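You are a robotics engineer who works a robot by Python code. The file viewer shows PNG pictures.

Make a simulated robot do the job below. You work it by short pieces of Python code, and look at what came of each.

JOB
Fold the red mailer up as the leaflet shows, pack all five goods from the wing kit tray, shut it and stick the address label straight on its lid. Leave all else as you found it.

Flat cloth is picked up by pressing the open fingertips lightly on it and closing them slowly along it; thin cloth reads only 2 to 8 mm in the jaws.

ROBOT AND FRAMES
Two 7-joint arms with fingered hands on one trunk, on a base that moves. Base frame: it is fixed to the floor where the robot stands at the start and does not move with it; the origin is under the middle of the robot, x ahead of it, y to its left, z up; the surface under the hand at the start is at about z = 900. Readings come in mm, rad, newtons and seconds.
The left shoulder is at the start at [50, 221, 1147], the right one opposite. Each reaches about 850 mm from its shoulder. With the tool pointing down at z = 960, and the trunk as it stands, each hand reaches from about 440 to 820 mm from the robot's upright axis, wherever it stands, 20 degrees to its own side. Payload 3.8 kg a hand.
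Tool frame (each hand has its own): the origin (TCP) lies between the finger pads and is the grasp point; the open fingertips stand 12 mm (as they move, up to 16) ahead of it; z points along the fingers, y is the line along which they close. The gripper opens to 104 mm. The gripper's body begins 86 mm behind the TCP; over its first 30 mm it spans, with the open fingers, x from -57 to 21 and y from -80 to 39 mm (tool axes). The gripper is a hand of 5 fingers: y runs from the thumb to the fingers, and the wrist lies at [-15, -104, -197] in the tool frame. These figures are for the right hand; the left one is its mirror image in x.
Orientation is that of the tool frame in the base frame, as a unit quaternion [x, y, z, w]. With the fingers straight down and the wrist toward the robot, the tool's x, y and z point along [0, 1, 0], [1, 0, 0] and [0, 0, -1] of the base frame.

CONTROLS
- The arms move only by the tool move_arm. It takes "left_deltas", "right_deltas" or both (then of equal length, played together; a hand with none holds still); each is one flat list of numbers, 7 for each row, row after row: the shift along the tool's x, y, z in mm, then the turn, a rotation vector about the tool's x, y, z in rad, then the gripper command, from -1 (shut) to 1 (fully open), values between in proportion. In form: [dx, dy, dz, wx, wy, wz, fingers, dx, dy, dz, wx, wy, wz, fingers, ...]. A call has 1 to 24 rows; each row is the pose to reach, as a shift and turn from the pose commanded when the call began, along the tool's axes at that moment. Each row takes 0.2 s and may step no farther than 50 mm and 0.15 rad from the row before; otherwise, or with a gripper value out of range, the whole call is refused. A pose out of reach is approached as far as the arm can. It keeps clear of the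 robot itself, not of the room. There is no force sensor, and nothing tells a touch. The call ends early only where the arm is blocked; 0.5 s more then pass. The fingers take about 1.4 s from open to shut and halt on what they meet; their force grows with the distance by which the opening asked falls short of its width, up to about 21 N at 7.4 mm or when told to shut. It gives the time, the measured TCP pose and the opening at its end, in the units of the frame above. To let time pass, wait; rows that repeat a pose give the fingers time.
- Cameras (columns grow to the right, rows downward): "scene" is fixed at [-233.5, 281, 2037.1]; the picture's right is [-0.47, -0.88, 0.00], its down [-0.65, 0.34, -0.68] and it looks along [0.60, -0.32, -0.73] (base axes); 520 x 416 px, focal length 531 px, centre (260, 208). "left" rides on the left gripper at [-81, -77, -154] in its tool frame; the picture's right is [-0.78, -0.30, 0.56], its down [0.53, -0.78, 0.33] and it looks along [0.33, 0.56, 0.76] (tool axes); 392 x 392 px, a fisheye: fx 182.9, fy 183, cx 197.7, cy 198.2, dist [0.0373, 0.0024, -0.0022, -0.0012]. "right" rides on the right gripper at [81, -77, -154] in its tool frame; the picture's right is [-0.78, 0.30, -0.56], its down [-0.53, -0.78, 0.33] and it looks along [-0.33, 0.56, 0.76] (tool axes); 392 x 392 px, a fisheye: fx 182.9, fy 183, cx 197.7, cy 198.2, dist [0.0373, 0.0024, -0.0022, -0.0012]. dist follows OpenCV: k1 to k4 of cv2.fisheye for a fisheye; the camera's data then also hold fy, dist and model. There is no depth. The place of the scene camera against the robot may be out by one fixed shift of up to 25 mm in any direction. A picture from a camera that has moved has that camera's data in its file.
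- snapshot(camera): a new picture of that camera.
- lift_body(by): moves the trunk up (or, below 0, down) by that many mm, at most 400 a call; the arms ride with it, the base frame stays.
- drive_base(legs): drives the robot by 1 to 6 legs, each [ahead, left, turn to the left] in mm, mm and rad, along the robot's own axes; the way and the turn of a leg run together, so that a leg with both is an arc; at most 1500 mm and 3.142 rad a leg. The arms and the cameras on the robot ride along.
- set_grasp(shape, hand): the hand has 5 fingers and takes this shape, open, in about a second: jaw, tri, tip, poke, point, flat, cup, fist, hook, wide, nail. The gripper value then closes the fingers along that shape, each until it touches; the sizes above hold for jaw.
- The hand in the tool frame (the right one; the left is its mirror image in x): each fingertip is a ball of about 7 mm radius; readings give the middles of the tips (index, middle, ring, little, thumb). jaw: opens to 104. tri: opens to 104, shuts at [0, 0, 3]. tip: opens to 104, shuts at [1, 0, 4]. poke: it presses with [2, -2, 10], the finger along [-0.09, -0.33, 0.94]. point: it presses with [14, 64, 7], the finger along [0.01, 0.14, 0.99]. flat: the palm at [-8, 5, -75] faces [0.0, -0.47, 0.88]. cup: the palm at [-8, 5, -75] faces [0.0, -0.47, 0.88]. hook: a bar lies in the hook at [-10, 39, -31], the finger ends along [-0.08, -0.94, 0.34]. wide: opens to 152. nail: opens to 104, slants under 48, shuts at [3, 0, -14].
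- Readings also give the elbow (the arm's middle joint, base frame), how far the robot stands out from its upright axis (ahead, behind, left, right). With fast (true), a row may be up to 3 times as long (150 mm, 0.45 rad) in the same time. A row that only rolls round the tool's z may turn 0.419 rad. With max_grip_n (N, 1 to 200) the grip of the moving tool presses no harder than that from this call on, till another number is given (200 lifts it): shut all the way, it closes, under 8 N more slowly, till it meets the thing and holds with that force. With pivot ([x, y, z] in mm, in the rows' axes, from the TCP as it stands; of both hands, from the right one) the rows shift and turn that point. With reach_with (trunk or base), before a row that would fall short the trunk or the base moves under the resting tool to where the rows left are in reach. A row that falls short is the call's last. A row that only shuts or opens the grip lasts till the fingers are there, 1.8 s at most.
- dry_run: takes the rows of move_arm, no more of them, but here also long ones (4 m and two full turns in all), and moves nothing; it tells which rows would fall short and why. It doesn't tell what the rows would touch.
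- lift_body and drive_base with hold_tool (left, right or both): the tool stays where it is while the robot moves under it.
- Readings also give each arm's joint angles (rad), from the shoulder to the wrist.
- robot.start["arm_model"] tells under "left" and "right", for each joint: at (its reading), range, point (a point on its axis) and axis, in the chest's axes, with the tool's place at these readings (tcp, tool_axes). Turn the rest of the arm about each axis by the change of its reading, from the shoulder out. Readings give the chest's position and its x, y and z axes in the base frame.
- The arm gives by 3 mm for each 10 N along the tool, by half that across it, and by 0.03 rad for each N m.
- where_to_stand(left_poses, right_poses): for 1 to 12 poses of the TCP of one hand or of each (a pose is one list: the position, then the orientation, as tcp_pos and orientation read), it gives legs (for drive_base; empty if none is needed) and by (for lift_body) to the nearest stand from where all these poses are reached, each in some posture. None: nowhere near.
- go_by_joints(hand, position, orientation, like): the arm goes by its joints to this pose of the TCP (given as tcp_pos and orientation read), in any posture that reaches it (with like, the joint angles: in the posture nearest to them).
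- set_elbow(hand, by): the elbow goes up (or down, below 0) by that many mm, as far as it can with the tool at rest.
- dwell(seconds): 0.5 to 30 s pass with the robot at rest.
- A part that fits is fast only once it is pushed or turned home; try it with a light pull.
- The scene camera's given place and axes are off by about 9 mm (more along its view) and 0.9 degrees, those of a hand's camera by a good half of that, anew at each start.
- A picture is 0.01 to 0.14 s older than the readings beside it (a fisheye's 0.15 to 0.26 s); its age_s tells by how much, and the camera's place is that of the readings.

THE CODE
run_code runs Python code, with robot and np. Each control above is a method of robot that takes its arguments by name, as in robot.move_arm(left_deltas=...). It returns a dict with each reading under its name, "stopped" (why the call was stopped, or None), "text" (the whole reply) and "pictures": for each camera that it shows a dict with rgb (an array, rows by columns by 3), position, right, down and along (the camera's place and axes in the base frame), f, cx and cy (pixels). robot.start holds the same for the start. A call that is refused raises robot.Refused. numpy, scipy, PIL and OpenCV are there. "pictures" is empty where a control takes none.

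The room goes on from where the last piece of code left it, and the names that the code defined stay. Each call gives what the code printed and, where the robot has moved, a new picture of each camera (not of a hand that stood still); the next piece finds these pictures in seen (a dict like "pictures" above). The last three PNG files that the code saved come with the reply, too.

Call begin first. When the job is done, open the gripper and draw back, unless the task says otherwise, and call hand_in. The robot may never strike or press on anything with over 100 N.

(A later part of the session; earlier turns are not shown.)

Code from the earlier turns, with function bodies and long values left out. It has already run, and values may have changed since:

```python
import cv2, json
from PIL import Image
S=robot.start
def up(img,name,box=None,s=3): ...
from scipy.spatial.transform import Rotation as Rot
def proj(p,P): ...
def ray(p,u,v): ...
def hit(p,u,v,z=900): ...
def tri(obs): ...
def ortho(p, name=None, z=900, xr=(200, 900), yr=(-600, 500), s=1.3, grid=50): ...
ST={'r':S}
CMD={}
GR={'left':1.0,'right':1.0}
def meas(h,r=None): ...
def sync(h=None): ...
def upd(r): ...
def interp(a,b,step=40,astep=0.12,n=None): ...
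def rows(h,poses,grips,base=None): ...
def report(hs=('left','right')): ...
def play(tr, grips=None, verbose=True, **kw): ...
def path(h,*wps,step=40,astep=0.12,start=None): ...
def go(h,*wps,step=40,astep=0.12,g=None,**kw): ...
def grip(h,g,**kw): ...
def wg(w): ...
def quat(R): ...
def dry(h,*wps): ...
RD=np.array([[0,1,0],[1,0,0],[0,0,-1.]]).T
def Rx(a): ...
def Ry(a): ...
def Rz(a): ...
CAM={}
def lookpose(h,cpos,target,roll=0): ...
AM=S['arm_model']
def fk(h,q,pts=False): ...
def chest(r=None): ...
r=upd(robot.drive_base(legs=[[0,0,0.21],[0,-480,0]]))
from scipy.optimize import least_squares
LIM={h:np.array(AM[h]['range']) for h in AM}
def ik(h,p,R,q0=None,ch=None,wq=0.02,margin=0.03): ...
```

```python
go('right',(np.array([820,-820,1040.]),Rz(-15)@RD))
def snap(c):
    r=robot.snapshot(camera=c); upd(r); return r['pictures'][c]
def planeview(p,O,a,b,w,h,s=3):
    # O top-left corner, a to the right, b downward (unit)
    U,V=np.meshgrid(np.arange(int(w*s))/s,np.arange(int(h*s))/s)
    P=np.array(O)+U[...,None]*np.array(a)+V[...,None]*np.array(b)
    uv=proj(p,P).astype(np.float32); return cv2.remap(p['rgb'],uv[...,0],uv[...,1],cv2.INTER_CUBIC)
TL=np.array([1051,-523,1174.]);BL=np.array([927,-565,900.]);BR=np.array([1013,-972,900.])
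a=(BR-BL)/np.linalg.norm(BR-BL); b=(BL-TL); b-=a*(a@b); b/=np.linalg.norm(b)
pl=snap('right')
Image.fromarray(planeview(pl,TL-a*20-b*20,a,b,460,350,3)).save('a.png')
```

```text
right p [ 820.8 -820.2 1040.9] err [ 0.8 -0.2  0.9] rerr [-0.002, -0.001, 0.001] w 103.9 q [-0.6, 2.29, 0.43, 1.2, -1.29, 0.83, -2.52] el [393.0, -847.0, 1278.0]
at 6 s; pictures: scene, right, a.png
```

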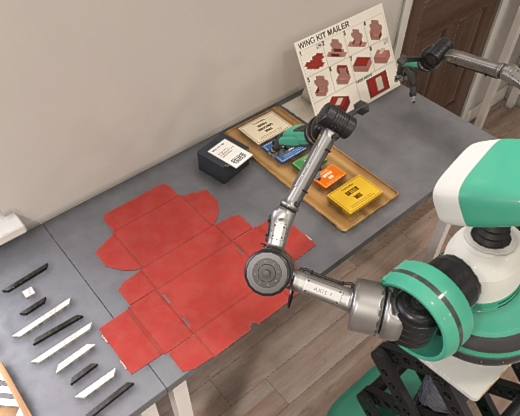

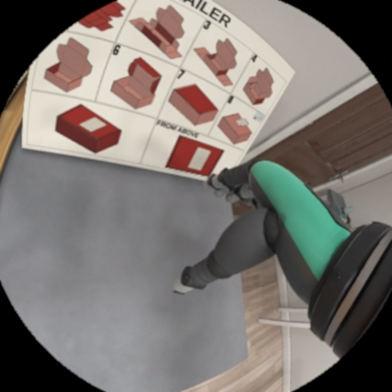

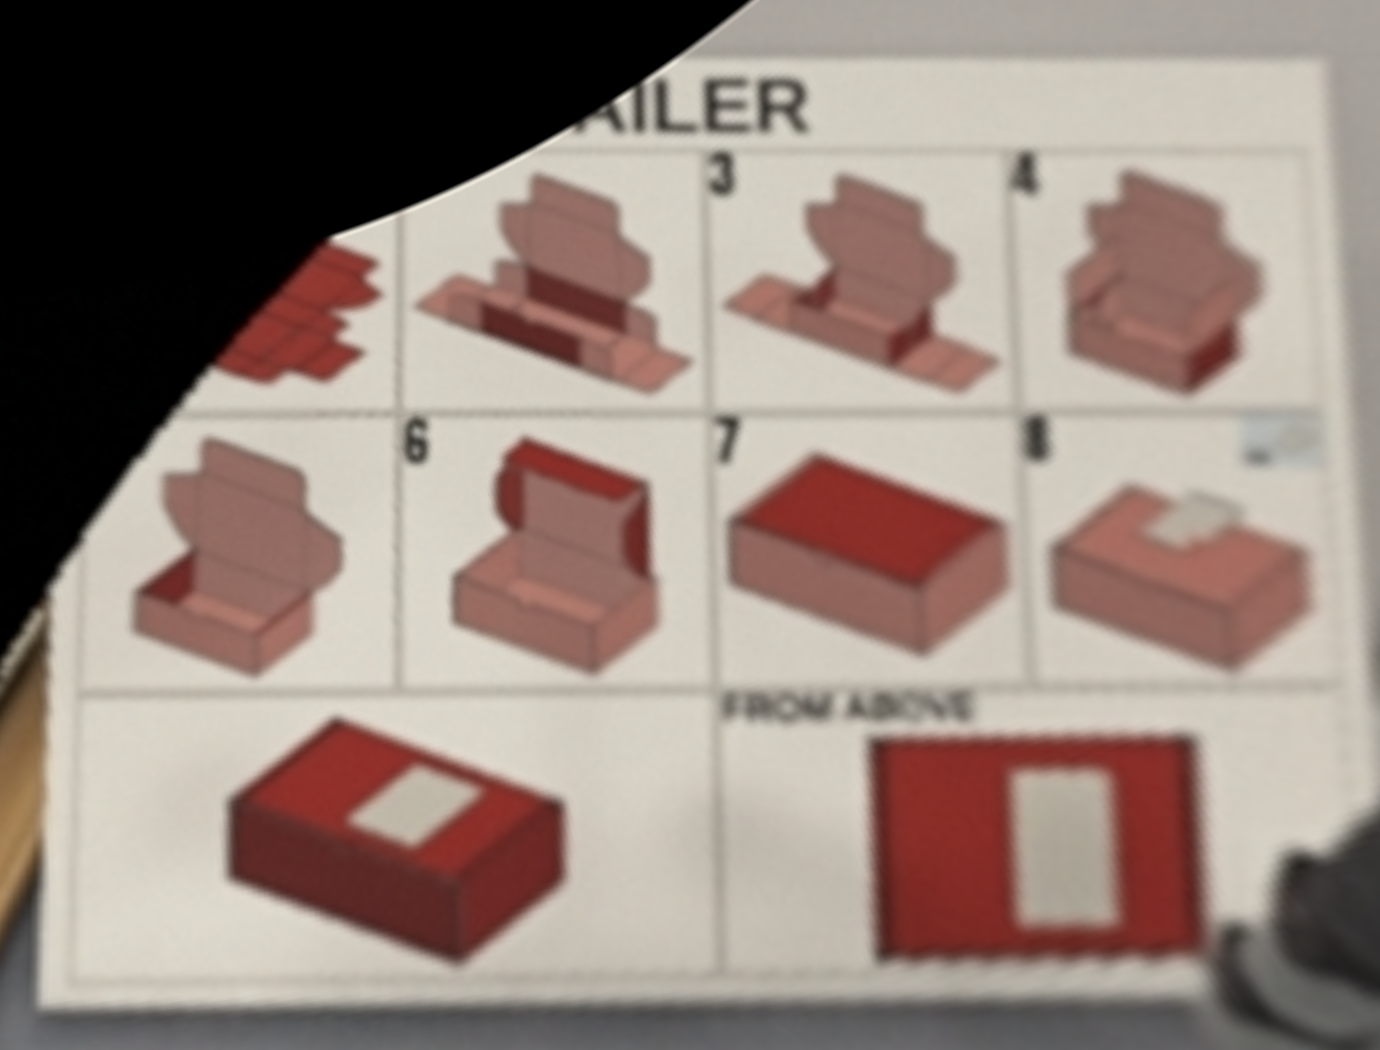

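```python
go('right',(np.array([850,-740,1140.]),Rz(-5)@Ry(-10)@RD))
pl2=snap('right')
Image.fromarray(planeview(pl2,TL-a*20-b*20,a,b,460,350,3)).save('a.png')
```

```text
right p [ 849.3 -740.8 1140.2] err [-0.7 -0.8  0.2] rerr [-0.002, 0.0, -0.001] w 103.9 q [-0.54, 2.39, 0.56, 1.18, -1.3, 0.81, -2.58] el [391.0, -825.0, 1308.0]
at 7 s; pictures: scene, right, a.png
```

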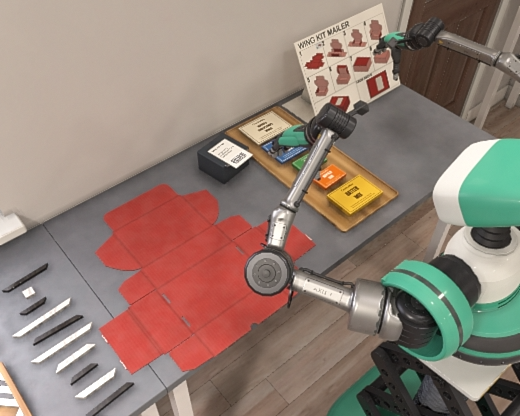

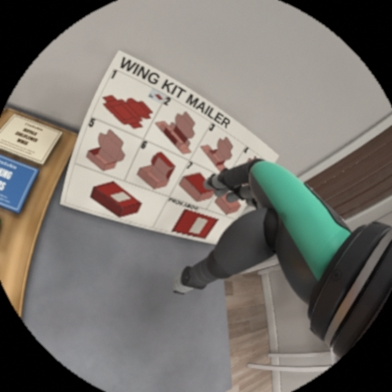

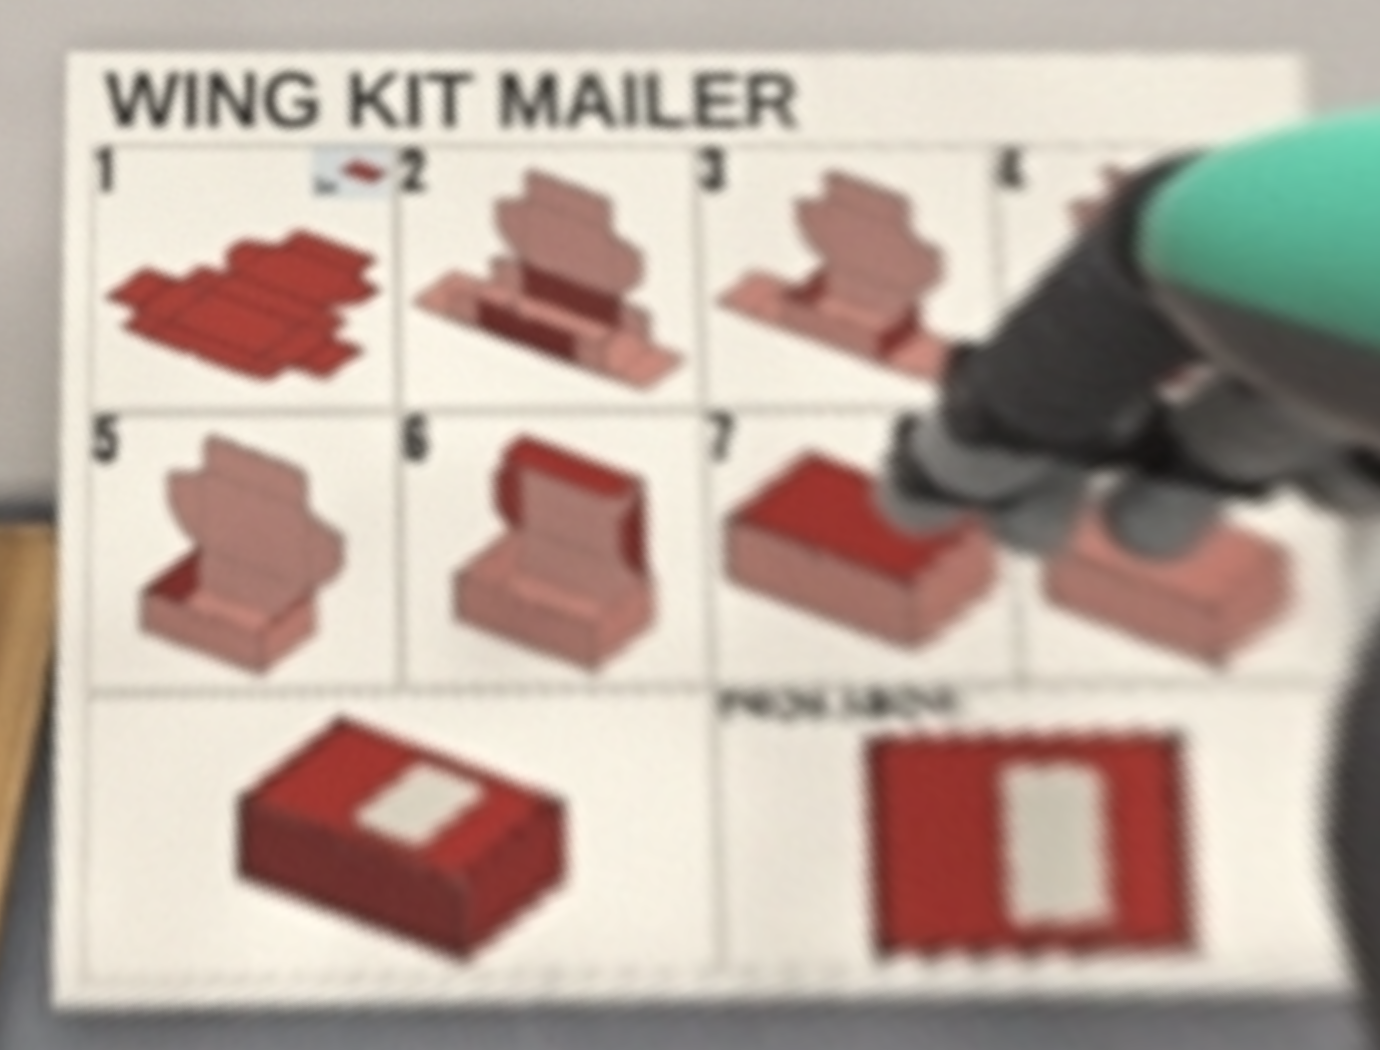

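```python
go('right',(np.array([650,-660,1150.]),Rz(12)@RD))
r=upd(robot.drive_base(legs=[[-62,391,0.003]])); print(r['text']); sync()
```

```text
right p [ 649.7 -661.4 1149.6] err [-0.3 -1.4 -0.4] rerr [-0.003, -0.007, -0.004] w 103.9 q [-0.0, 2.11, 0.48, 1.91, -1.32, 1.1, -2.53] el [293.0, -899.0, 1304.0]
time_s: 12.2
left_tcp_pos: [399.9, 121.5, 1188.3]
left_orientation: [0.629, 0.777, 0.001, 0.0]
left_width: 103.5
left_shape: jaw
left_fingertips: [[-5.9, 58.0, 2.9], [11.1, 59.3, 3.8], [28.0, 60.1, -0.2], [42.8, 57.1, -19.0], [-0.2, -58.7, 1.9]]
left_joint angles: [1.716, 0.621, -0.824, 1.888, 1.145, -2.011, 0.974]
left_elbow: [172.9, 324.3, 1168.1]
right_tcp_pos: [506.6, -293.0, 1148.6]
right_orientation: [0.63, 0.776, -0.001, 0.001]
right_width: 103.9
right_shape: jaw
right_fingertips: [[6.5, 57.5, 2.9], [-10.9, 59.8, 3.3], [-27.8, 58.9, 0.0], [-43.0, 56.9, -18.5], [-0.3, -59.3, 2.1]]
right_joint angles: [-0.007, 2.114, 0.482, 1.904, -1.318, 1.101, -2.534]
right_elbow: [152.4, -531.3, 1301.6]
trunk travel left (down, up): [-225.0, 231.0]
robot x, y, heading: [-39.2, -99.1, 0.211]
stands out: [574.0, 359.0, 451.0, 542.0]
chest position: [-33.7, -98.1, 1152.8]
chest axes: [[0.9679, 0.2082, -0.141], [-0.2104, 0.9776, -0.0009], [0.1377, 0.0305, 0.99]]
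at 12 s; pictures: scene, right, left
```

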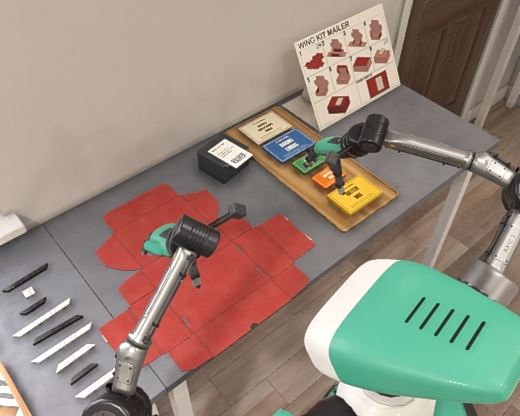

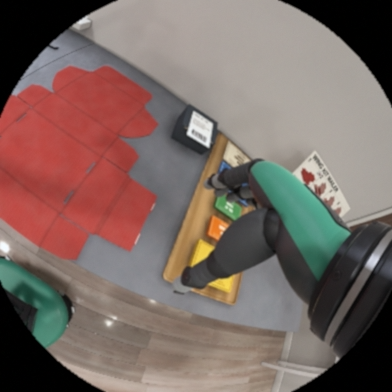

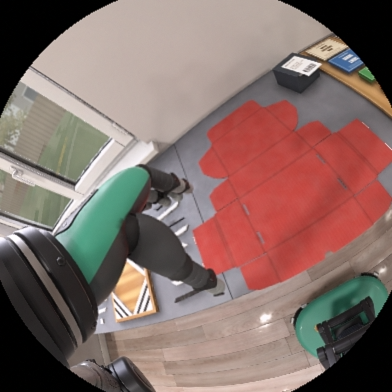

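```python
OW=np.array([515.,17.,900.]); RW=Rz(12)
def toW(p): return (np.asarray(p,float)-OW)@RW
def toB(p): return np.asarray(p,float)@RW.T+OW
def meas(h,r=None):
    r=r or ST['r']
    return toW(r[h+'_tcp_pos']),RW.T@Rot.from_quat(r[h+'_orientation']).as_matrix()
def chest(r=None):
    r=r or ST['r']; return toW(r['chest position']),RW.T@np.array(r['chest axes']).T
def camW(p):
    q=dict(p); q['position']=toW(p['position'])
    for k in ('right','down','along'): q[k]=RW.T@np.asarray(p[k])
    return q
COR={}   # camera corrections (in camera axes): rotvec, shift
def fix(p,c):
    q=dict(p); q['name']=c
    if c in COR:
        C=np.stack([p['right'],p['down'],p['along']],1); rv,t=COR[c]
        C2=C@Rot.from_rotvec(rv).as_matrix(); q['position']=p['position']+C@t
        q['right'],q['down'],q['along']=C2.T
    return q
RAW=[]
def snap(c):
    r=robot.snapshot(camera=c); upd(r); p=camW(r['pictures'][c]); p['name']=c; RAW.append(p); return fix(p,c)
def tips(h,r=None):
    r=r or ST['r']; p,R=meas(h,r); return np.array(r[h+'_fingertips'])@R.T+p
def report(hs=('left','right')):
    r=ST['r']
    for h in hs:
        p,R=meas(h); e=p-CMD[h][0]; er=Rot.from_matrix(R@CMD[h][1].T).as_rotvec()
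        print(h,'p',np.round(p,1).tolist(),'err',np.round(e,1).tolist(),'rerr',np.round(er,3).tolist(),'w',r[h+'_width'],'q',np.round(r[h+'_joint angles'],2).tolist(),'el',np.round(toW(r[h+'_elbow'])).tolist())
def hit(p,u,v,z=0):
    d=ray(p,u,v); t=(z-p['position'][2])/d[2]; return p['position']+t*d
_ortho=ortho
def ortho(p,name=None,z=0,xr=(-220,440),yr=(-340,340),s=1.5,grid=50): return _ortho(p,name,z,xr,yr,s,grid)
sync(); report()
A1={c:snap(c) for c in ('scene','left','right')}
Image.fromarray(np.hstack([ortho(A1['left'],s=1.1),ortho(A1['right'],s=1.1)])).save('a.png')
```

```text
left p [-90.9, 126.1, 288.3] err [0.0, 0.0, 0.0] rerr [0.0, 0.0, 0.0] w 103.5 q [1.72, 0.62, -0.82, 1.89, 1.14, -2.01, 0.97] el [-271.0, 372.0, 268.0]
right p [-72.7, -301.5, 248.6] err [0.0, 0.0, 0.0] rerr [0.0, 0.0, 0.0] w 103.9 q [-0.01, 2.11, 0.48, 1.9, -1.32, 1.1, -2.53] el [-469.0, -461.0, 402.0]
at 12 s; pictures: a.png
```

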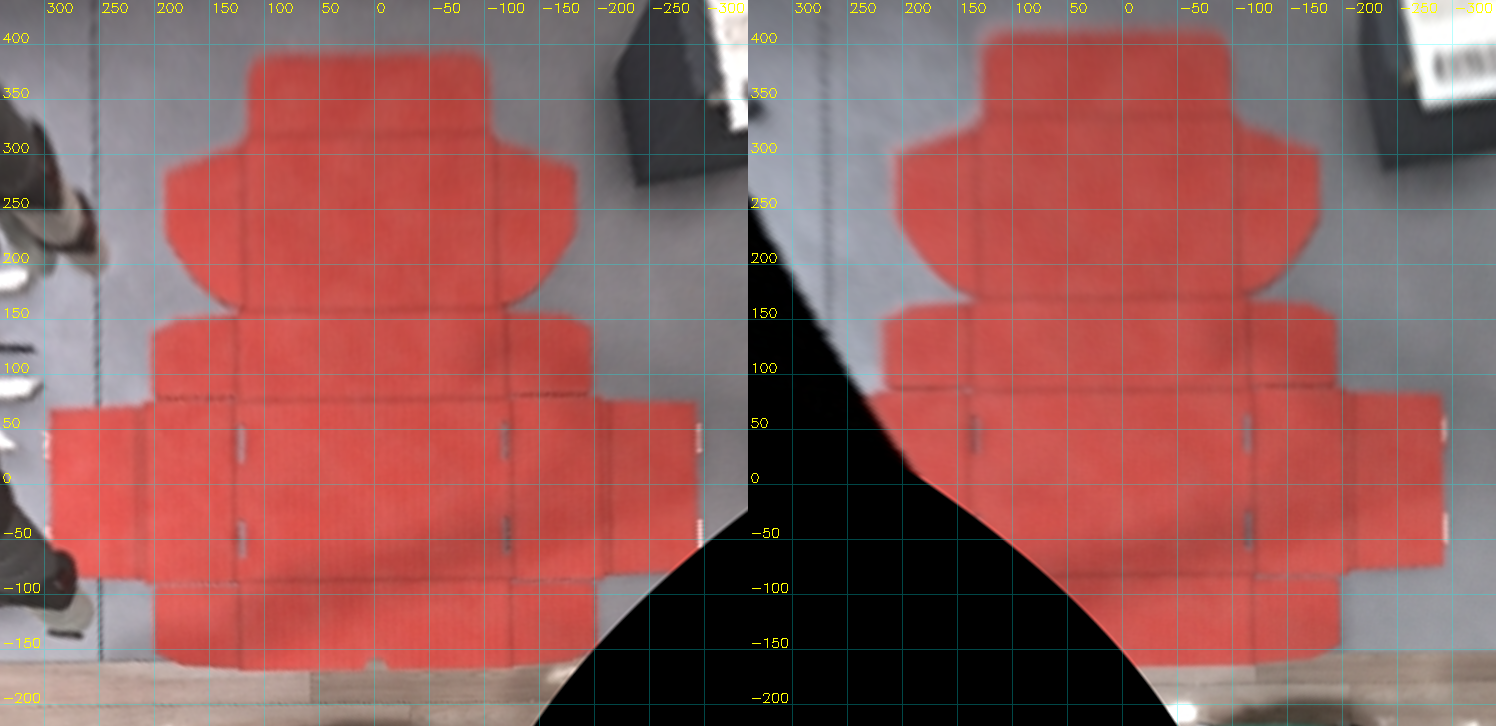

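```python
MX=np.diag([1,-1,1.]); MT=np.diag([-1,1,1.])
def mirror(P): return (MX@np.array(P[0],float),MX@P[1]@MT)
print(chest())
qa=np.array([0,2.1,0.48,1.9,-1.32,1.1,-2.53]); qb=np.array([0,2.1,0.48,1.9,1.82,-1.1,0.61])
for p in [(0,-130,20),(-150,-50,0),(200,-150,30)]:
  for yaw in (-45,0,45,90,135):
    for pit in (0,-45):
        R=Rz(yaw)@Ry(pit)@RD
        s=''
        for q0 in (qa,qb):
            q,e,er=ik('right',p,R,q0); s+=str(np.round(q,1).tolist())+' %.0f %.2f | '%(e,er)
        print(p,yaw,pit,s)
```

```text
(array([-560.64,    1.5 ,  252.8 ]), array([[ 0.99, -0.  ,  0.14],
       [ 0.  ,  1.  ,  0.  ],
       [-0.14, -0.  ,  0.99]]))
(0, -130, 20) -45 0 [-1.1, 2.5, 1.1, 1.8, -2.0, 1.4, -1.1] 16 0.09 | [-1.1, 2.5, 1.1, 1.8, 1.2, -1.4, 2.0] 16 0.09 | 
(0, -130, 20) -45 -45 [-1.1, 2.5, 0.9, 2.1, -2.7, 1.7, -0.9] 54 0.30 | [-1.1, 2.5, 0.9, 2.1, 0.5, -1.7, 2.3] 54 0.30 | 
(0, -130, 20) 0 0 [-0.9, 2.5, 0.8, 1.8, -1.9, 0.8, -1.7] 0 0.00 | [-0.9, 2.5, 0.8, 1.8, 1.2, -0.8, 1.4] 0 0.00 | 
(0, -130, 20) 0 -45 [-1.0, 2.5, 0.8, 2.1, -2.8, 1.2, -1.0] 17 0.25 | [-1.1, 2.5, 0.7, 2.1, -0.1, -1.4, 2.3] 0 0.00 | 
(0, -130, 20) 45 0 [-1.1, 2.3, 1.1, 1.7, -1.5, 0.7, -3.0] 5 0.06 | [-0.9, 2.4, 0.8, 1.7, 2.0, -0.5, -0.1] 0 0.00 | 
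(0, -130, 20) 45 -45 [-1.1, 2.1, 0.7, 1.8, -1.7, -0.5, -3.0] 3 0.04 | [-1.1, 2.2, 0.6, 1.9, 1.6, 0.5, 0.0] 0 0.00 | 
(0, -130, 20) 90 0 [-0.8, 2.5, 0.4, 1.5, -2.8, -0.7, -2.0] 22 0.29 | [-1.1, 2.5, 1.0, 1.3, 2.6, -1.0, -1.4] 0 0.00 | 
(0, -130, 20) 90 -45 [-1.1, 2.5, 0.5, 1.2, -2.4, -1.2, -2.3] 15 0.08 | [-1.1, 2.2, 1.0, 1.6, 2.8, -0.8, -1.5] 43 0.46 | 
(0, -130, 20) 135 0 [-0.9, 2.5, 0.4, 1.5, -2.8, -1.1, -2.6] 45 0.59 | [-1.1, 2.5, 1.0, 1.3, 2.6, -1.3, -2.0] 35 0.19 | 
(0, -130, 20) 135 -45 [-1.1, 2.5, 0.6, 1.1, -2.8, -1.5, -2.3] 75 0.43 | [-1.1, 2.5, 1.0, 1.2, 2.8, -1.5, -2.0] 72 0.60 | 
(-150, -50, 0) -45 0 [-1.1, 2.5, 1.2, 2.2, -2.0, 1.6, -0.7] 30 0.16 | [-1.1, 2.5, 1.2, 2.2, 1.2, -1.6, 2.4] 30 0.16 | 
(-150, -50, 0) -45 -45 [-1.1, 2.5, 1.0, 2.5, -2.5, 1.9, -0.7] 86 0.48 | [-1.1, 2.5, 1.0, 2.5, 0.6, -1.9, 2.4] 86 0.48 | 
(-150, -50, 0) 0 0 [-1.0, 2.5, 1.0, 2.3, -2.2, 1.2, -1.3] 0 0.00 | [-1.0, 2.5, 1.0, 2.3, 0.9, -1.2, 1.9] 0 0.00 | 
(-150, -50, 0) 0 -45 [-1.1, 2.5, 0.9, 2.5, -2.8, 1.6, -1.0] 34 0.30 | [-1.1, 2.5, 0.7, 2.5, -0.1, -1.6, 2.3] 31 0.17 | 
(-150, -50, 0) 45 0 [-0.8, 2.4, 0.8, 2.2, -2.0, 0.5, -2.2] 0 0.00 | [-0.8, 2.4, 0.8, 2.2, 1.1, -0.5, 1.0] 0 0.00 | 
(-150, -50, 0) 45 -45 [-1.1, 1.9, 0.7, 2.2, -1.9, -0.3, -3.0] 29 0.27 | [-1.1, 2.2, 0.5, 2.4, 2.1, 0.8, -0.7] 0 0.00 | 
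(-150, -50, 0) 90 0 [-0.7, 2.5, 0.6, 2.2, -1.8, 0.1, -3.0] 22 0.27 | [-1.1, 2.3, 1.0, 2.0, 2.2, -0.7, -0.8] 0 0.00 | 
(-150, -50, 0) 90 -45 [-1.0, 2.4, 0.4, 1.8, -2.3, -1.0, -2.6] 0 0.00 | [-1.1, 2.0, 0.9, 2.1, 2.8, -0.5, -1.6] 29 0.33 | 
(-150, -50, 0) 135 0 [-0.7, 2.5, 0.4, 2.0, -2.8, -0.7, -2.6] 29 0.49 | [-1.1, 2.5, 1.0, 1.7, 2.5, -1.1, -1.7] 7 0.04 | 
(-150, -50, 0) 135 -45 [-1.1, 2.5, 0.6, 1.5, -2.8, -1.4, -2.3] 36 0.24 | [-1.1, 2.4, 1.0, 1.7, 2.8, -1.2, -1.9] 41 0.47 | 
(200, -150, 30) -45 0 [-1.1, 2.5, 1.0, 1.4, -2.0, 0.9, -1.4] 87 0.36 | [-1.1, 2.5, 1.0, 1.4, 1.1, -0.9, 1.7] 87 0.36 | 
(200, -150, 30) -45 -45 [-1.1, 2.5, 0.9, 1.6, -2.8, 1.1, -1.0] 98 0.44 | [-1.1, 2.5, 0.9, 1.6, 0.4, -1.1, 2.1] 98 0.44 | 
(200, -150, 30) 0 0 [-1.1, 2.5, 1.0, 1.3, -1.8, 0.6, -2.2] 65 0.21 | [-1.1, 2.5, 1.0, 1.3, 1.3, -0.6, 1.0] 65 0.21 | 
(200, -150, 30) 0 -45 [-1.1, 2.5, 0.9, 1.5, -2.8, 0.6, -1.3] 50 0.22 | [-1.1, 2.5, 0.8, 1.5, -0.1, -0.7, 2.3] 49 0.11 | 
(200, -150, 30) 45 0 [-1.1, 2.5, 1.0, 1.3, -1.5, 0.4, -3.0] 62 0.36 | [-1.1, 2.5, 0.9, 1.2, 2.3, -0.4, -0.6] 69 0.24 | 
(200, -150, 30) 45 -45 [-1.1, 2.5, 0.6, 1.2, -1.8, -0.5, -2.6] 52 0.13 | [-1.1, 2.5, 0.6, 1.2, 1.4, 0.5, 0.6] 52 0.13 | 
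(200, -150, 30) 90 0 [-1.1, 2.5, 0.7, 1.1, -2.8, -0.7, -2.1] 86 0.58 | [-1.1, 2.5, 0.9, 1.1, 2.7, -0.7, -1.5] 94 0.41 | 
(200, -150, 30) 90 -45 [-1.1, 2.5, 0.6, 1.1, -2.5, -0.9, -2.1] 103 0.47 | [-1.1, 2.5, 0.6, 1.1, 0.7, 0.9, 1.0] 103 0.47 | 
(200, -150, 30) 135 0 [-1.1, 2.5, 0.6, 1.1, -2.8, -0.9, -2.7] 114 0.87 | [-1.1, 2.5, 1.0, 1.1, 2.6, -1.0, -2.1] 123 0.61 | 
(200, -150, 30) 135 -45 [-1.1, 2.5, 0.7, 1.0, -2.8, -1.3, -2.3] 159 0.86 | [-1.1, 2.5, 1.0, 1.0, 2.8, -1.2, -2.0] 159 0.93 |
at 12 s; pictures: none, as the robot has not moved
```

```python
def _rod(a,t):
    x,y,z=a;c=np.cos(t);s=np.sin(t);k=1-c
    return np.array([[c+x*x*k,x*y*k-z*s,x*z*k+y*s],[y*x*k+z*s,c+y*y*k,y*z*k-x*s],[z*x*k-y*s,z*y*k+x*s,c+z*z*k]])
_AX={h:[np.array(a)/np.linalg.norm(a) for a in AM[h]['axis']] for h in AM}; _PT={h:np.array(AM[h]['point']) for h in AM}
_TC={h:np.array(AM[h]['tcp']) for h in AM}; _TA={h:Rot.from_matrix(np.array(AM[h]['tool_axes']).T).as_matrix() for h in AM}
def fk(h,q,pts=False):
    at=AM[h]['at']; Rm=np.eye(3); t=np.zeros(3); P=np.zeros((7,3));A=np.zeros((7,3))
    for i in range(7):
        a=_AX[h][i]; c=_PT[h][i]; P[i]=Rm@c+t;A[i]=Rm@a
        Ri=_rod(a,q[i]-at[i]); t=t+Rm@(c-Ri@c); Rm=Rm@Ri
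    p=Rm@_TC[h]+t; R=Rm@_TA[h]
    return (p,R,P,A) if pts else (p,R)
def _log(R):
    v=np.array([R[2,1]-R[1,2],R[0,2]-R[2,0],R[1,0]-R[0,1]])/2; s=np.linalg.norm(v); c=(np.trace(R)-1)/2
    return v*(np.arctan2(s,c)/s) if s>1e-9 else v
def ik(h,p,R,q0=None,ch=None,center=0.0,iters=60,margin=0.02):
    c,C=ch or chest(); pl=C.T@(np.array(p,float)-c); Rl=C.T@R
    q=np.array(ST['r'][h+'_joint angles'] if q0 is None else q0,float)
    lo=LIM[h][:,0]+margin; hi=LIM[h][:,1]-margin; mid=(lo+hi)/2; hw=(hi-lo)/2
    q=np.clip(q,lo,hi)
    for it in range(iters):
        a,B,P,A=fk(h,q,True); e=np.r_[(pl-a)/300,_log(Rl@B.T)]
        if center==0 and np.linalg.norm(e)<3e-4: break
        J=np.vstack([np.cross(A,a-P).T/300,A.T]); w=np.ones(7)
        for k in range(3):
            Jw=J*w; M=Jw.T@np.linalg.inv(Jw@Jw.T+1e-3*np.eye(6)); dq=M@e
            if center and it<iters-8:
                g=-center*((q-mid)/hw)**5*w; dq+=g-M@(Jw@g)
            bad=((q>=hi-1e-6)&(dq>0))|((q<=lo+1e-6)&(dq<0))
            if not (bad&(w>0)).any(): break
            w[bad]=0
        m=np.abs(dq).max()
        if m>0.4: dq*=0.4/m
        q=np.clip(q+dq,lo,hi)
    a,B=fk(h,q); return q,np.linalg.norm(pl-a),np.linalg.norm(_log(Rl@B.T))
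def armpts(h,q,ch=None):
    c,C=ch or chest(); return fk(h,q,True)[2]@C.T+c
def marg(h,q): return float(np.min(np.minimum(q-LIM[h][:,0],LIM[h][:,1]-q)))
c0,C0=chest()
SEEDS=[np.array([1.3,0.9,-1.0,1.6,1.2,-1.2,0.8]),np.array([1.3,0.9,-1.0,1.6,-1.9,1.2,-2.3]),np.array([1.3,0.9,-1.0,1.6,-1.,-1.0,0.]),np.array([1.3,0.9,-1.0,1.6,1.,1.0,0.])]
for dz in (0,150):
 for p in [(0,-130,20),(-150,-50,0),(200,-150,30)]:
  for yaw in (-45,0,45,90,135):
    for pit in (0,-45):
        R=Rz(yaw)@Ry(pit)@RD; s=''
        for q0 in SEEDS[:2]:
            ch=(c0+[0,0,dz],C0)
            q,e,er=ik('right',p,R,q0,ch,center=0.3)
            s+=(str(np.round(q,1).tolist())+' m%.2f elz%.0f'%(marg('right',q),armpts('right',q,ch)[3,2]) if e<2 and er<0.02 else 'no')+' | '
        print(dz,p,yaw,pit,s)
```

```text
0 (0, -130, 20) -45 0 [1.8, 0.5, -1.7, 1.7, 1.0, -1.6, 1.9] m0.36 elz262 | [1.9, 0.5, -1.9, 1.7, -2.0, 1.5, -1.2] m0.47 elz299 | 
0 (0, -130, 20) -45 -45 [0.5, -0.1, -0.6, 1.7, -1.2, -1.5, 1.1] m0.35 elz-20 | [2.0, 0.0, -2.4, 1.7, -2.3, 1.8, -0.6] m0.15 elz320 | 
0 (0, -130, 20) 0 0 [1.4, 0.8, -1.3, 1.8, 0.8, -1.3, 1.1] m0.68 elz195 | [1.8, 0.8, -1.7, 1.8, -2.2, 1.2, -1.9] m0.68 elz255 | 
0 (0, -130, 20) 0 -45 [0.7, 0.8, -0.9, 2.1, -0.5, -1.1, 1.4] m0.39 elz67 | no | 
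0 (0, -130, 20) 45 0 [1.3, 0.8, -1.1, 1.7, 1.3, -1.1, -0.0] m0.83 elz170 | no | 
0 (0, -130, 20) 45 -45 [1.2, 1.2, -1.4, 1.9, 0.7, 0.1, 0.5] m0.66 elz178 | [1.2, 1.2, -1.4, 1.9, -2.4, -0.1, -2.6] m0.40 elz177 | 
0 (0, -130, 20) 90 0 [1.4, 0.6, -1.1, 1.3, 1.8, -1.4, -1.1] m0.60 elz173 | no | 
0 (0, -130, 20) 90 -45 [0.9, 0.4, -0.3, 1.0, 2.0, -1.6, -1.5] m0.43 elz73 | [1.8, 0.6, -2.3, 1.0, -2.7, -1.3, -2.1] m0.16 elz241 | 
0 (0, -130, 20) 135 0 [1.6, 0.3, -1.3, 0.7, 1.9, -1.8, -1.9] m0.16 elz218 | no | 
0 (0, -130, 20) 135 -45 no | no | 
0 (-150, -50, 0) -45 0 [2.0, 0.4, -2.0, 2.1, 1.3, -1.7, 2.5] m0.30 elz313 | [2.1, 0.3, -2.1, 2.1, -1.8, 1.6, -0.6] m0.42 elz346 | 
0 (-150, -50, 0) -45 -45 [0.1, -0.2, -0.9, 1.9, -1.6, -1.7, 1.2] m0.21 elz-36 | [2.1, -0.4, -2.4, 1.9, -1.8, 2.0, -0.2] m0.02 elz332 | 
0 (-150, -50, 0) 0 0 [1.6, 0.7, -1.6, 2.3, 0.8, -1.5, 1.6] m0.22 elz213 | [1.9, 0.7, -1.9, 2.3, -2.3, 1.4, -1.4] m0.22 elz274 | 
0 (-150, -50, 0) 0 -45 [0.1, 0.5, -0.9, 2.4, -1.0, -1.2, 1.1] m0.13 elz-15 | [2.1, 0.0, -2.5, 2.4, -2.8, 1.9, -0.4] m0.02 elz337 | 
0 (-150, -50, 0) 45 0 [1.2, 0.9, -1.2, 2.2, 1.0, -1.1, 0.5] m0.27 elz160 | [1.7, 1.0, -1.7, 2.2, -2.1, 0.9, -2.5] m0.27 elz239 | 
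0 (-150, -50, 0) 45 -45 [0.2, 1.1, -0.7, 2.4, -0.4, -0.2, 1.2] m0.16 elz104 | [0.0, 0.9, -0.5, 2.4, -2.8, 0.2, -2.8] m0.10 elz64 | 
0 (-150, -50, 0) 90 0 [1.2, 0.8, -1.1, 2.0, 1.6, -1.2, -0.6] m0.55 elz150 | no | 
0 (-150, -50, 0) 90 -45 [0.3, 0.5, -0.2, 1.8, 1.9, -1.3, -1.2] m0.70 elz-1 | [1.9, 1.0, -2.3, 1.8, -2.8, -0.8, -2.3] m0.10 elz255 | 
0 (-150, -50, 0) 135 0 [1.4, 0.6, -1.3, 1.6, 2.0, -1.5, -1.4] m0.48 elz179 | no | 
0 (-150, -50, 0) 135 -45 [1.0, 0.4, -0.9, 1.1, 2.3, -1.9, -1.6] m0.12 elz90 | no | 
0 (200, -150, 30) -45 0 no | no | 
0 (200, -150, 30) -45 -45 [1.3, -0.1, -1.2, 0.5, -0.4, -1.3, 1.7] m0.29 elz156 | [1.6, -0.1, -2.2, 0.5, -2.5, 1.3, -1.2] m0.26 elz201 | 
0 (200, -150, 30) 0 0 [1.6, 0.1, -1.1, 0.4, 0.9, -1.0, 0.3] m0.38 elz223 | [1.7, 0.1, -1.6, 0.4, -1.7, 0.9, -2.8] m0.22 elz240 | 
0 (200, -150, 30) 0 -45 [1.0, 0.5, -0.9, 1.3, -0.3, -0.6, 1.3] m0.87 elz91 | no | 
0 (200, -150, 30) 45 0 no | no | 
0 (200, -150, 30) 45 -45 [1.1, 0.2, -0.1, 0.6, 1.6, -0.9, -1.4] m0.61 elz111 | [1.6, 0.4, -2.1, 0.6, -2.4, -0.7, -2.0] m0.42 elz212 | 
0 (200, -150, 30) 90 0 no | no | 
0 (200, -150, 30) 90 -45 no | no | 
0 (200, -150, 30) 135 0 no | no | 
0 (200, -150, 30) 135 -45 no | no | 
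150 (0, -130, 20) -45 0 [1.2, 0.5, -1.4, 1.5, 0.5, -1.6, 1.8] m0.40 elz267 | [1.6, 0.4, -2.0, 1.5, -2.2, 1.4, -1.1] m0.58 elz362 | 
150 (0, -130, 20) -45 -45 [0.4, -0.0, -0.7, 1.3, -1.2, -1.5, 1.6] m0.39 elz125 | [1.6, -0.0, -2.4, 1.3, -2.5, 1.8, -0.6] m0.13 elz334 | 
150 (0, -130, 20) 0 0 [1.0, 0.7, -1.2, 1.7, 0.5, -1.1, 1.0] m0.84 elz250 | [1.5, 0.7, -1.8, 1.7, -2.5, 1.0, -1.8] m0.39 elz336 | 
150 (0, -130, 20) 0 -45 [0.4, 0.6, -0.9, 1.7, -0.9, -0.8, 1.6] m0.77 elz155 | no | 
150 (0, -130, 20) 45 0 [1.0, 0.7, -1.1, 1.5, 1.2, -0.9, -0.2] m1.00 elz254 | no | 
150 (0, -130, 20) 45 -45 [0.8, 0.9, -1.2, 1.5, 0.5, 0.4, 0.5] m1.03 elz245 | [0.9, 0.9, -1.4, 1.5, -2.5, -0.4, -2.8] m0.23 elz255 | 
150 (0, -130, 20) 90 0 [1.1, 0.5, -1.0, 1.1, 1.6, -1.3, -1.3] m0.73 elz255 | no | 
150 (0, -130, 20) 90 -45 no | no | 
150 (0, -130, 20) 135 0 no | no | 
150 (0, -130, 20) 135 -45 no | no | 
150 (-150, -50, 0) -45 0 [1.1, 0.4, -1.6, 1.9, 0.5, -1.9, 2.2] m0.11 elz241 | [1.7, 0.2, -2.2, 1.9, -2.2, 1.6, -0.6] m0.41 elz375 | 
150 (-150, -50, 0) -45 -45 [0.1, -0.1, -0.8, 1.5, -1.6, -1.6, 1.6] m0.26 elz111 | no | 
150 (-150, -50, 0) 0 0 [0.8, 0.7, -1.3, 2.1, 0.2, -1.4, 1.3] m0.44 elz204 | [1.5, 0.6, -2.0, 2.1, -2.7, 1.3, -1.3] m0.17 elz335 | 
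150 (-150, -50, 0) 0 -45 [0.1, 0.5, -1.0, 1.9, -1.3, -1.1, 1.6] m0.57 elz133 | no | 
150 (-150, -50, 0) 45 0 [0.8, 0.8, -1.2, 2.0, 0.7, -0.9, 0.4] m0.48 elz230 | [1.3, 0.9, -1.8, 2.0, -2.5, 0.7, -2.4] m0.37 elz312 | 
150 (-150, -50, 0) 45 -45 [-0.1, 0.7, -0.5, 1.9, -0.6, 0.1, 1.0] m0.59 elz163 | [0.0, 0.8, -0.7, 1.9, -2.8, -0.1, -3.0] m0.02 elz178 | 
150 (-150, -50, 0) 90 0 [0.9, 0.7, -1.1, 1.8, 1.4, -1.0, -0.8] m0.74 elz233 | no | 
150 (-150, -50, 0) 90 -45 [0.3, 0.4, -0.3, 1.4, 1.9, -1.3, -1.7] m0.66 elz130 | [1.4, 0.7, -2.2, 1.4, -2.7, -1.0, -2.5] m0.16 elz314 | 
150 (-150, -50, 0) 135 0 [1.1, 0.5, -1.3, 1.4, 1.7, -1.4, -1.6] m0.59 elz255 | no | 
150 (-150, -50, 0) 135 -45 no | no | 
150 (200, -150, 30) -45 0 no | no | 
150 (200, -150, 30) -45 -45 no | no | 
150 (200, -150, 30) 0 0 no | no | 
150 (200, -150, 30) 0 -45 [0.9, 0.2, -0.7, 0.8, -1.2, -0.4, 1.8] m0.60 elz192 | no | 
150 (200, -150, 30) 45 0 no | no | 
150 (200, -150, 30) 45 -45 no | no | 
150 (200, -150, 30) 90 0 no | no | 
150 (200, -150, 30) 90 -45 no | no | 
150 (200, -150, 30) 135 0 no | no | 
150 (200, -150, 30) 135 -45 no | no |
at 12 s; pictures: none, as the robot has not moved
```

```python
def gbj(h,P,like=None):
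    kw={} if like is None else {'like':[float(x) for x in like]}
    r=upd(robot.go_by_joints(hand=h,position=toB(P[0]).tolist(),orientation=quat(RW@P[1]),**kw))
    if r['stopped']: print('STOP',r['stopped']); sync(h)
    else: CMD[h]=(np.array(P[0],float),P[1])
    report([h])
r=upd(robot.lift_body(by=100)); sync(); print(chest(),r['stopped'])
P=(np.array([-40,-260,300.]),Rz(30)@RD)
q,e,er=ik('right',*P,SEEDS[0],center=0.3); print(q,e,er)
gbj('right',P,q)
go('left',mirror(P))
```

```text
(array([-586.2 ,    1.51,  355.5 ]), array([[ 1.  , -0.  ,  0.05],
       [ 0.  ,  1.  ,  0.  ],
       [-0.05,  0.  ,  1.  ]])) None
[ 1.6   1.1  -1.14  1.68  1.57 -1.34  0.06] 3.8131724593878115e-13 3.394644902407701e-16
right p [-39.5, -261.0, 297.6] err [0.5, -1.0, -2.4] rerr [0.0, 0.0, 0.004] w 103.9 q [1.57, 1.08, -1.08, 1.67, 1.55, -1.37, 0.06] el [-385.0, -468.0, 358.0]
left p [-38.1, 261.2, 302.4] err [1.9, 1.2, 2.4] rerr [0.002, 0.005, 0.0] w 103.5 q [1.31, 0.95, -0.71, 1.66, 1.38, -1.54, 0.04] el [-364.0, 446.0, 318.0]
at 20 s; pictures: scene, right, left
```

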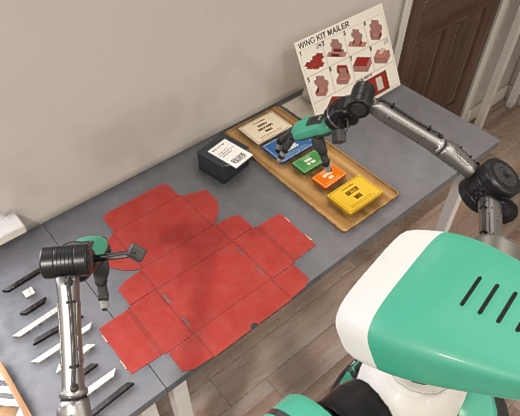

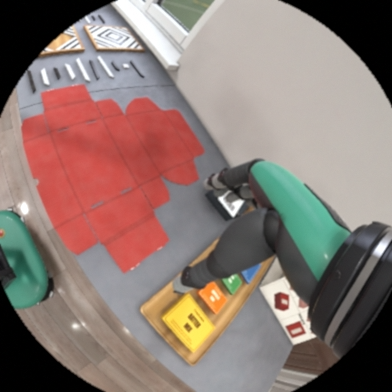

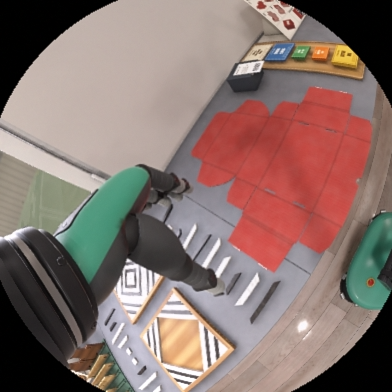

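```python
PARK={'right':(np.array([-40,-260,300.]),Rz(30)@RD)}; PARK['left']=mirror(PARK['right'])
CAL=[snap('scene'),snap('left'),snap('right')]
views=[((0,-180,150),30,0),((20,-120,120),0,0),((0,-60,200),60,0),((80,-100,130),20,-15),((-60,-150,90),45,10),((-20,-230,100),-10,0)]
for h in ('right','left'):
    for p,yaw,pit in views:
        P=(np.array(p,float),Rz(yaw)@Ry(pit)@RD)
        if h=='left': P=mirror(P)
        go(h,P); upd(robot.dwell(seconds=0.5)); CAL.append(snap(h))
    go(h,PARK[h])
def sheet(ims,n,name):
    ims=list(ims)
    while len(ims)%n: ims.append(np.zeros_like(ims[0]))
    Image.fromarray(np.vstack([np.hstack(ims[i:i+n]) for i in range(0,len(ims),n)])).save(name)
sheet([p['rgb'] for p in CAL[3:]],4,'a.png')
```

```text
right p [2.3, -182.4, 149.9] err [2.3, -2.4, -0.1] rerr [0.0, 0.0, 0.004] w 103.9 q [1.34, 0.91, -1.23, 1.64, 1.29, -1.07, 0.19] el [-348.0, -432.0, 310.0]
right p [21.0, -121.3, 118.3] err [1.0, -1.3, -1.7] rerr [-0.002, -0.004, -0.004] w 103.9 q [1.36, 0.67, -1.34, 1.62, 0.85, -1.27, 0.98] el [-305.0, -381.0, 293.0]
right p [2.1, -59.1, 199.1] err [2.1, 0.9, -0.9] rerr [-0.0, -0.006, 0.001] w 103.9 q [1.44, 0.58, -1.18, 1.39, 1.55, -1.21, -0.3] el [-287.0, -356.0, 316.0]
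right p [80.6, -97.8, 129.8] err [0.6, 2.2, -0.2] rerr [0.004, -0.002, -0.003] w 103.9 q [1.27, 0.66, -1.25, 1.49, 0.83, -0.84, 0.6] el [-308.0, -376.0, 278.0]
right p [-60.1, -150.3, 92.1] err [-0.1, -0.3, 2.1] rerr [-0.0, -0.004, 0.003] w 103.9 q [1.29, 0.88, -1.29, 1.72, 1.36, -1.14, 0.02] el [-347.0, -426.0, 294.0]
right p [-19.3, -230.1, 99.2] err [0.7, -0.1, -0.8] rerr [0.0, 0.0, -0.001] w 103.9 q [1.26, 0.99, -1.29, 1.84, 0.82, -1.26, 1.08] el [-369.0, -445.0, 291.0]
right p [-40.9, -260.3, 299.9] err [-0.9, -0.3, -0.1] rerr [-0.001, -0.004, -0.003] w 103.9 q [1.53, 1.08, -1.05, 1.68, 1.54, -1.37, 0.06] el [-387.0, -466.0, 358.0]
left p [-1.8, 177.3, 149.9] err [-1.8, -2.7, -0.1] rerr [0.002, 0.005, 0.003] w 103.5 q [1.07, 0.79, -0.86, 1.65, 1.12, -1.25, 0.14] el [-352.0, 413.0, 254.0]
left p [17.8, 120.6, 121.9] err [-2.2, 0.6, 1.9] rerr [-0.002, 0.006, 0.003] w 103.5 q [1.09, 0.56, -0.97, 1.61, 0.66, -1.42, 0.82] el [-313.0, 359.0, 237.0]
left p [-2.2, 60.1, 200.2] err [-2.2, 0.1, 0.2] rerr [0.001, 0.004, -0.001] w 103.5 q [1.26, 0.47, -0.88, 1.39, 1.34, -1.39, -0.31] el [-289.0, 334.0, 274.0]
left p [80.2, 99.6, 129.5] err [0.2, -0.4, -0.5] rerr [-0.002, 0.002, -0.001] w 103.5 q [1.04, 0.55, -0.9, 1.49, 0.71, -0.98, 0.41] el [-321.0, 356.0, 227.0]
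left p [-63.4, 152.8, 93.1] err [-3.4, 2.8, 3.1] rerr [0.004, 0.002, -0.003] w 103.5 q [1.03, 0.79, -0.95, 1.72, 1.21, -1.33, -0.03] el [-353.0, 414.0, 243.0]
left p [-20.6, 231.4, 101.2] err [-0.6, 1.4, 1.2] rerr [0.0, 0.008, -0.002] w 103.5 q [0.94, 0.87, -0.88, 1.83, 0.68, -1.41, 0.92] el [-376.0, 430.0, 236.0]
left p [-41.5, 260.1, 299.7] err [-1.5, 0.1, -0.3] rerr [-0.002, 0.004, -0.002] w 103.5 q [1.26, 0.94, -0.66, 1.68, 1.36, -1.55, 0.04] el [-365.0, 445.0, 306.0]
at 52 s; pictures: scene, left, a.png
```

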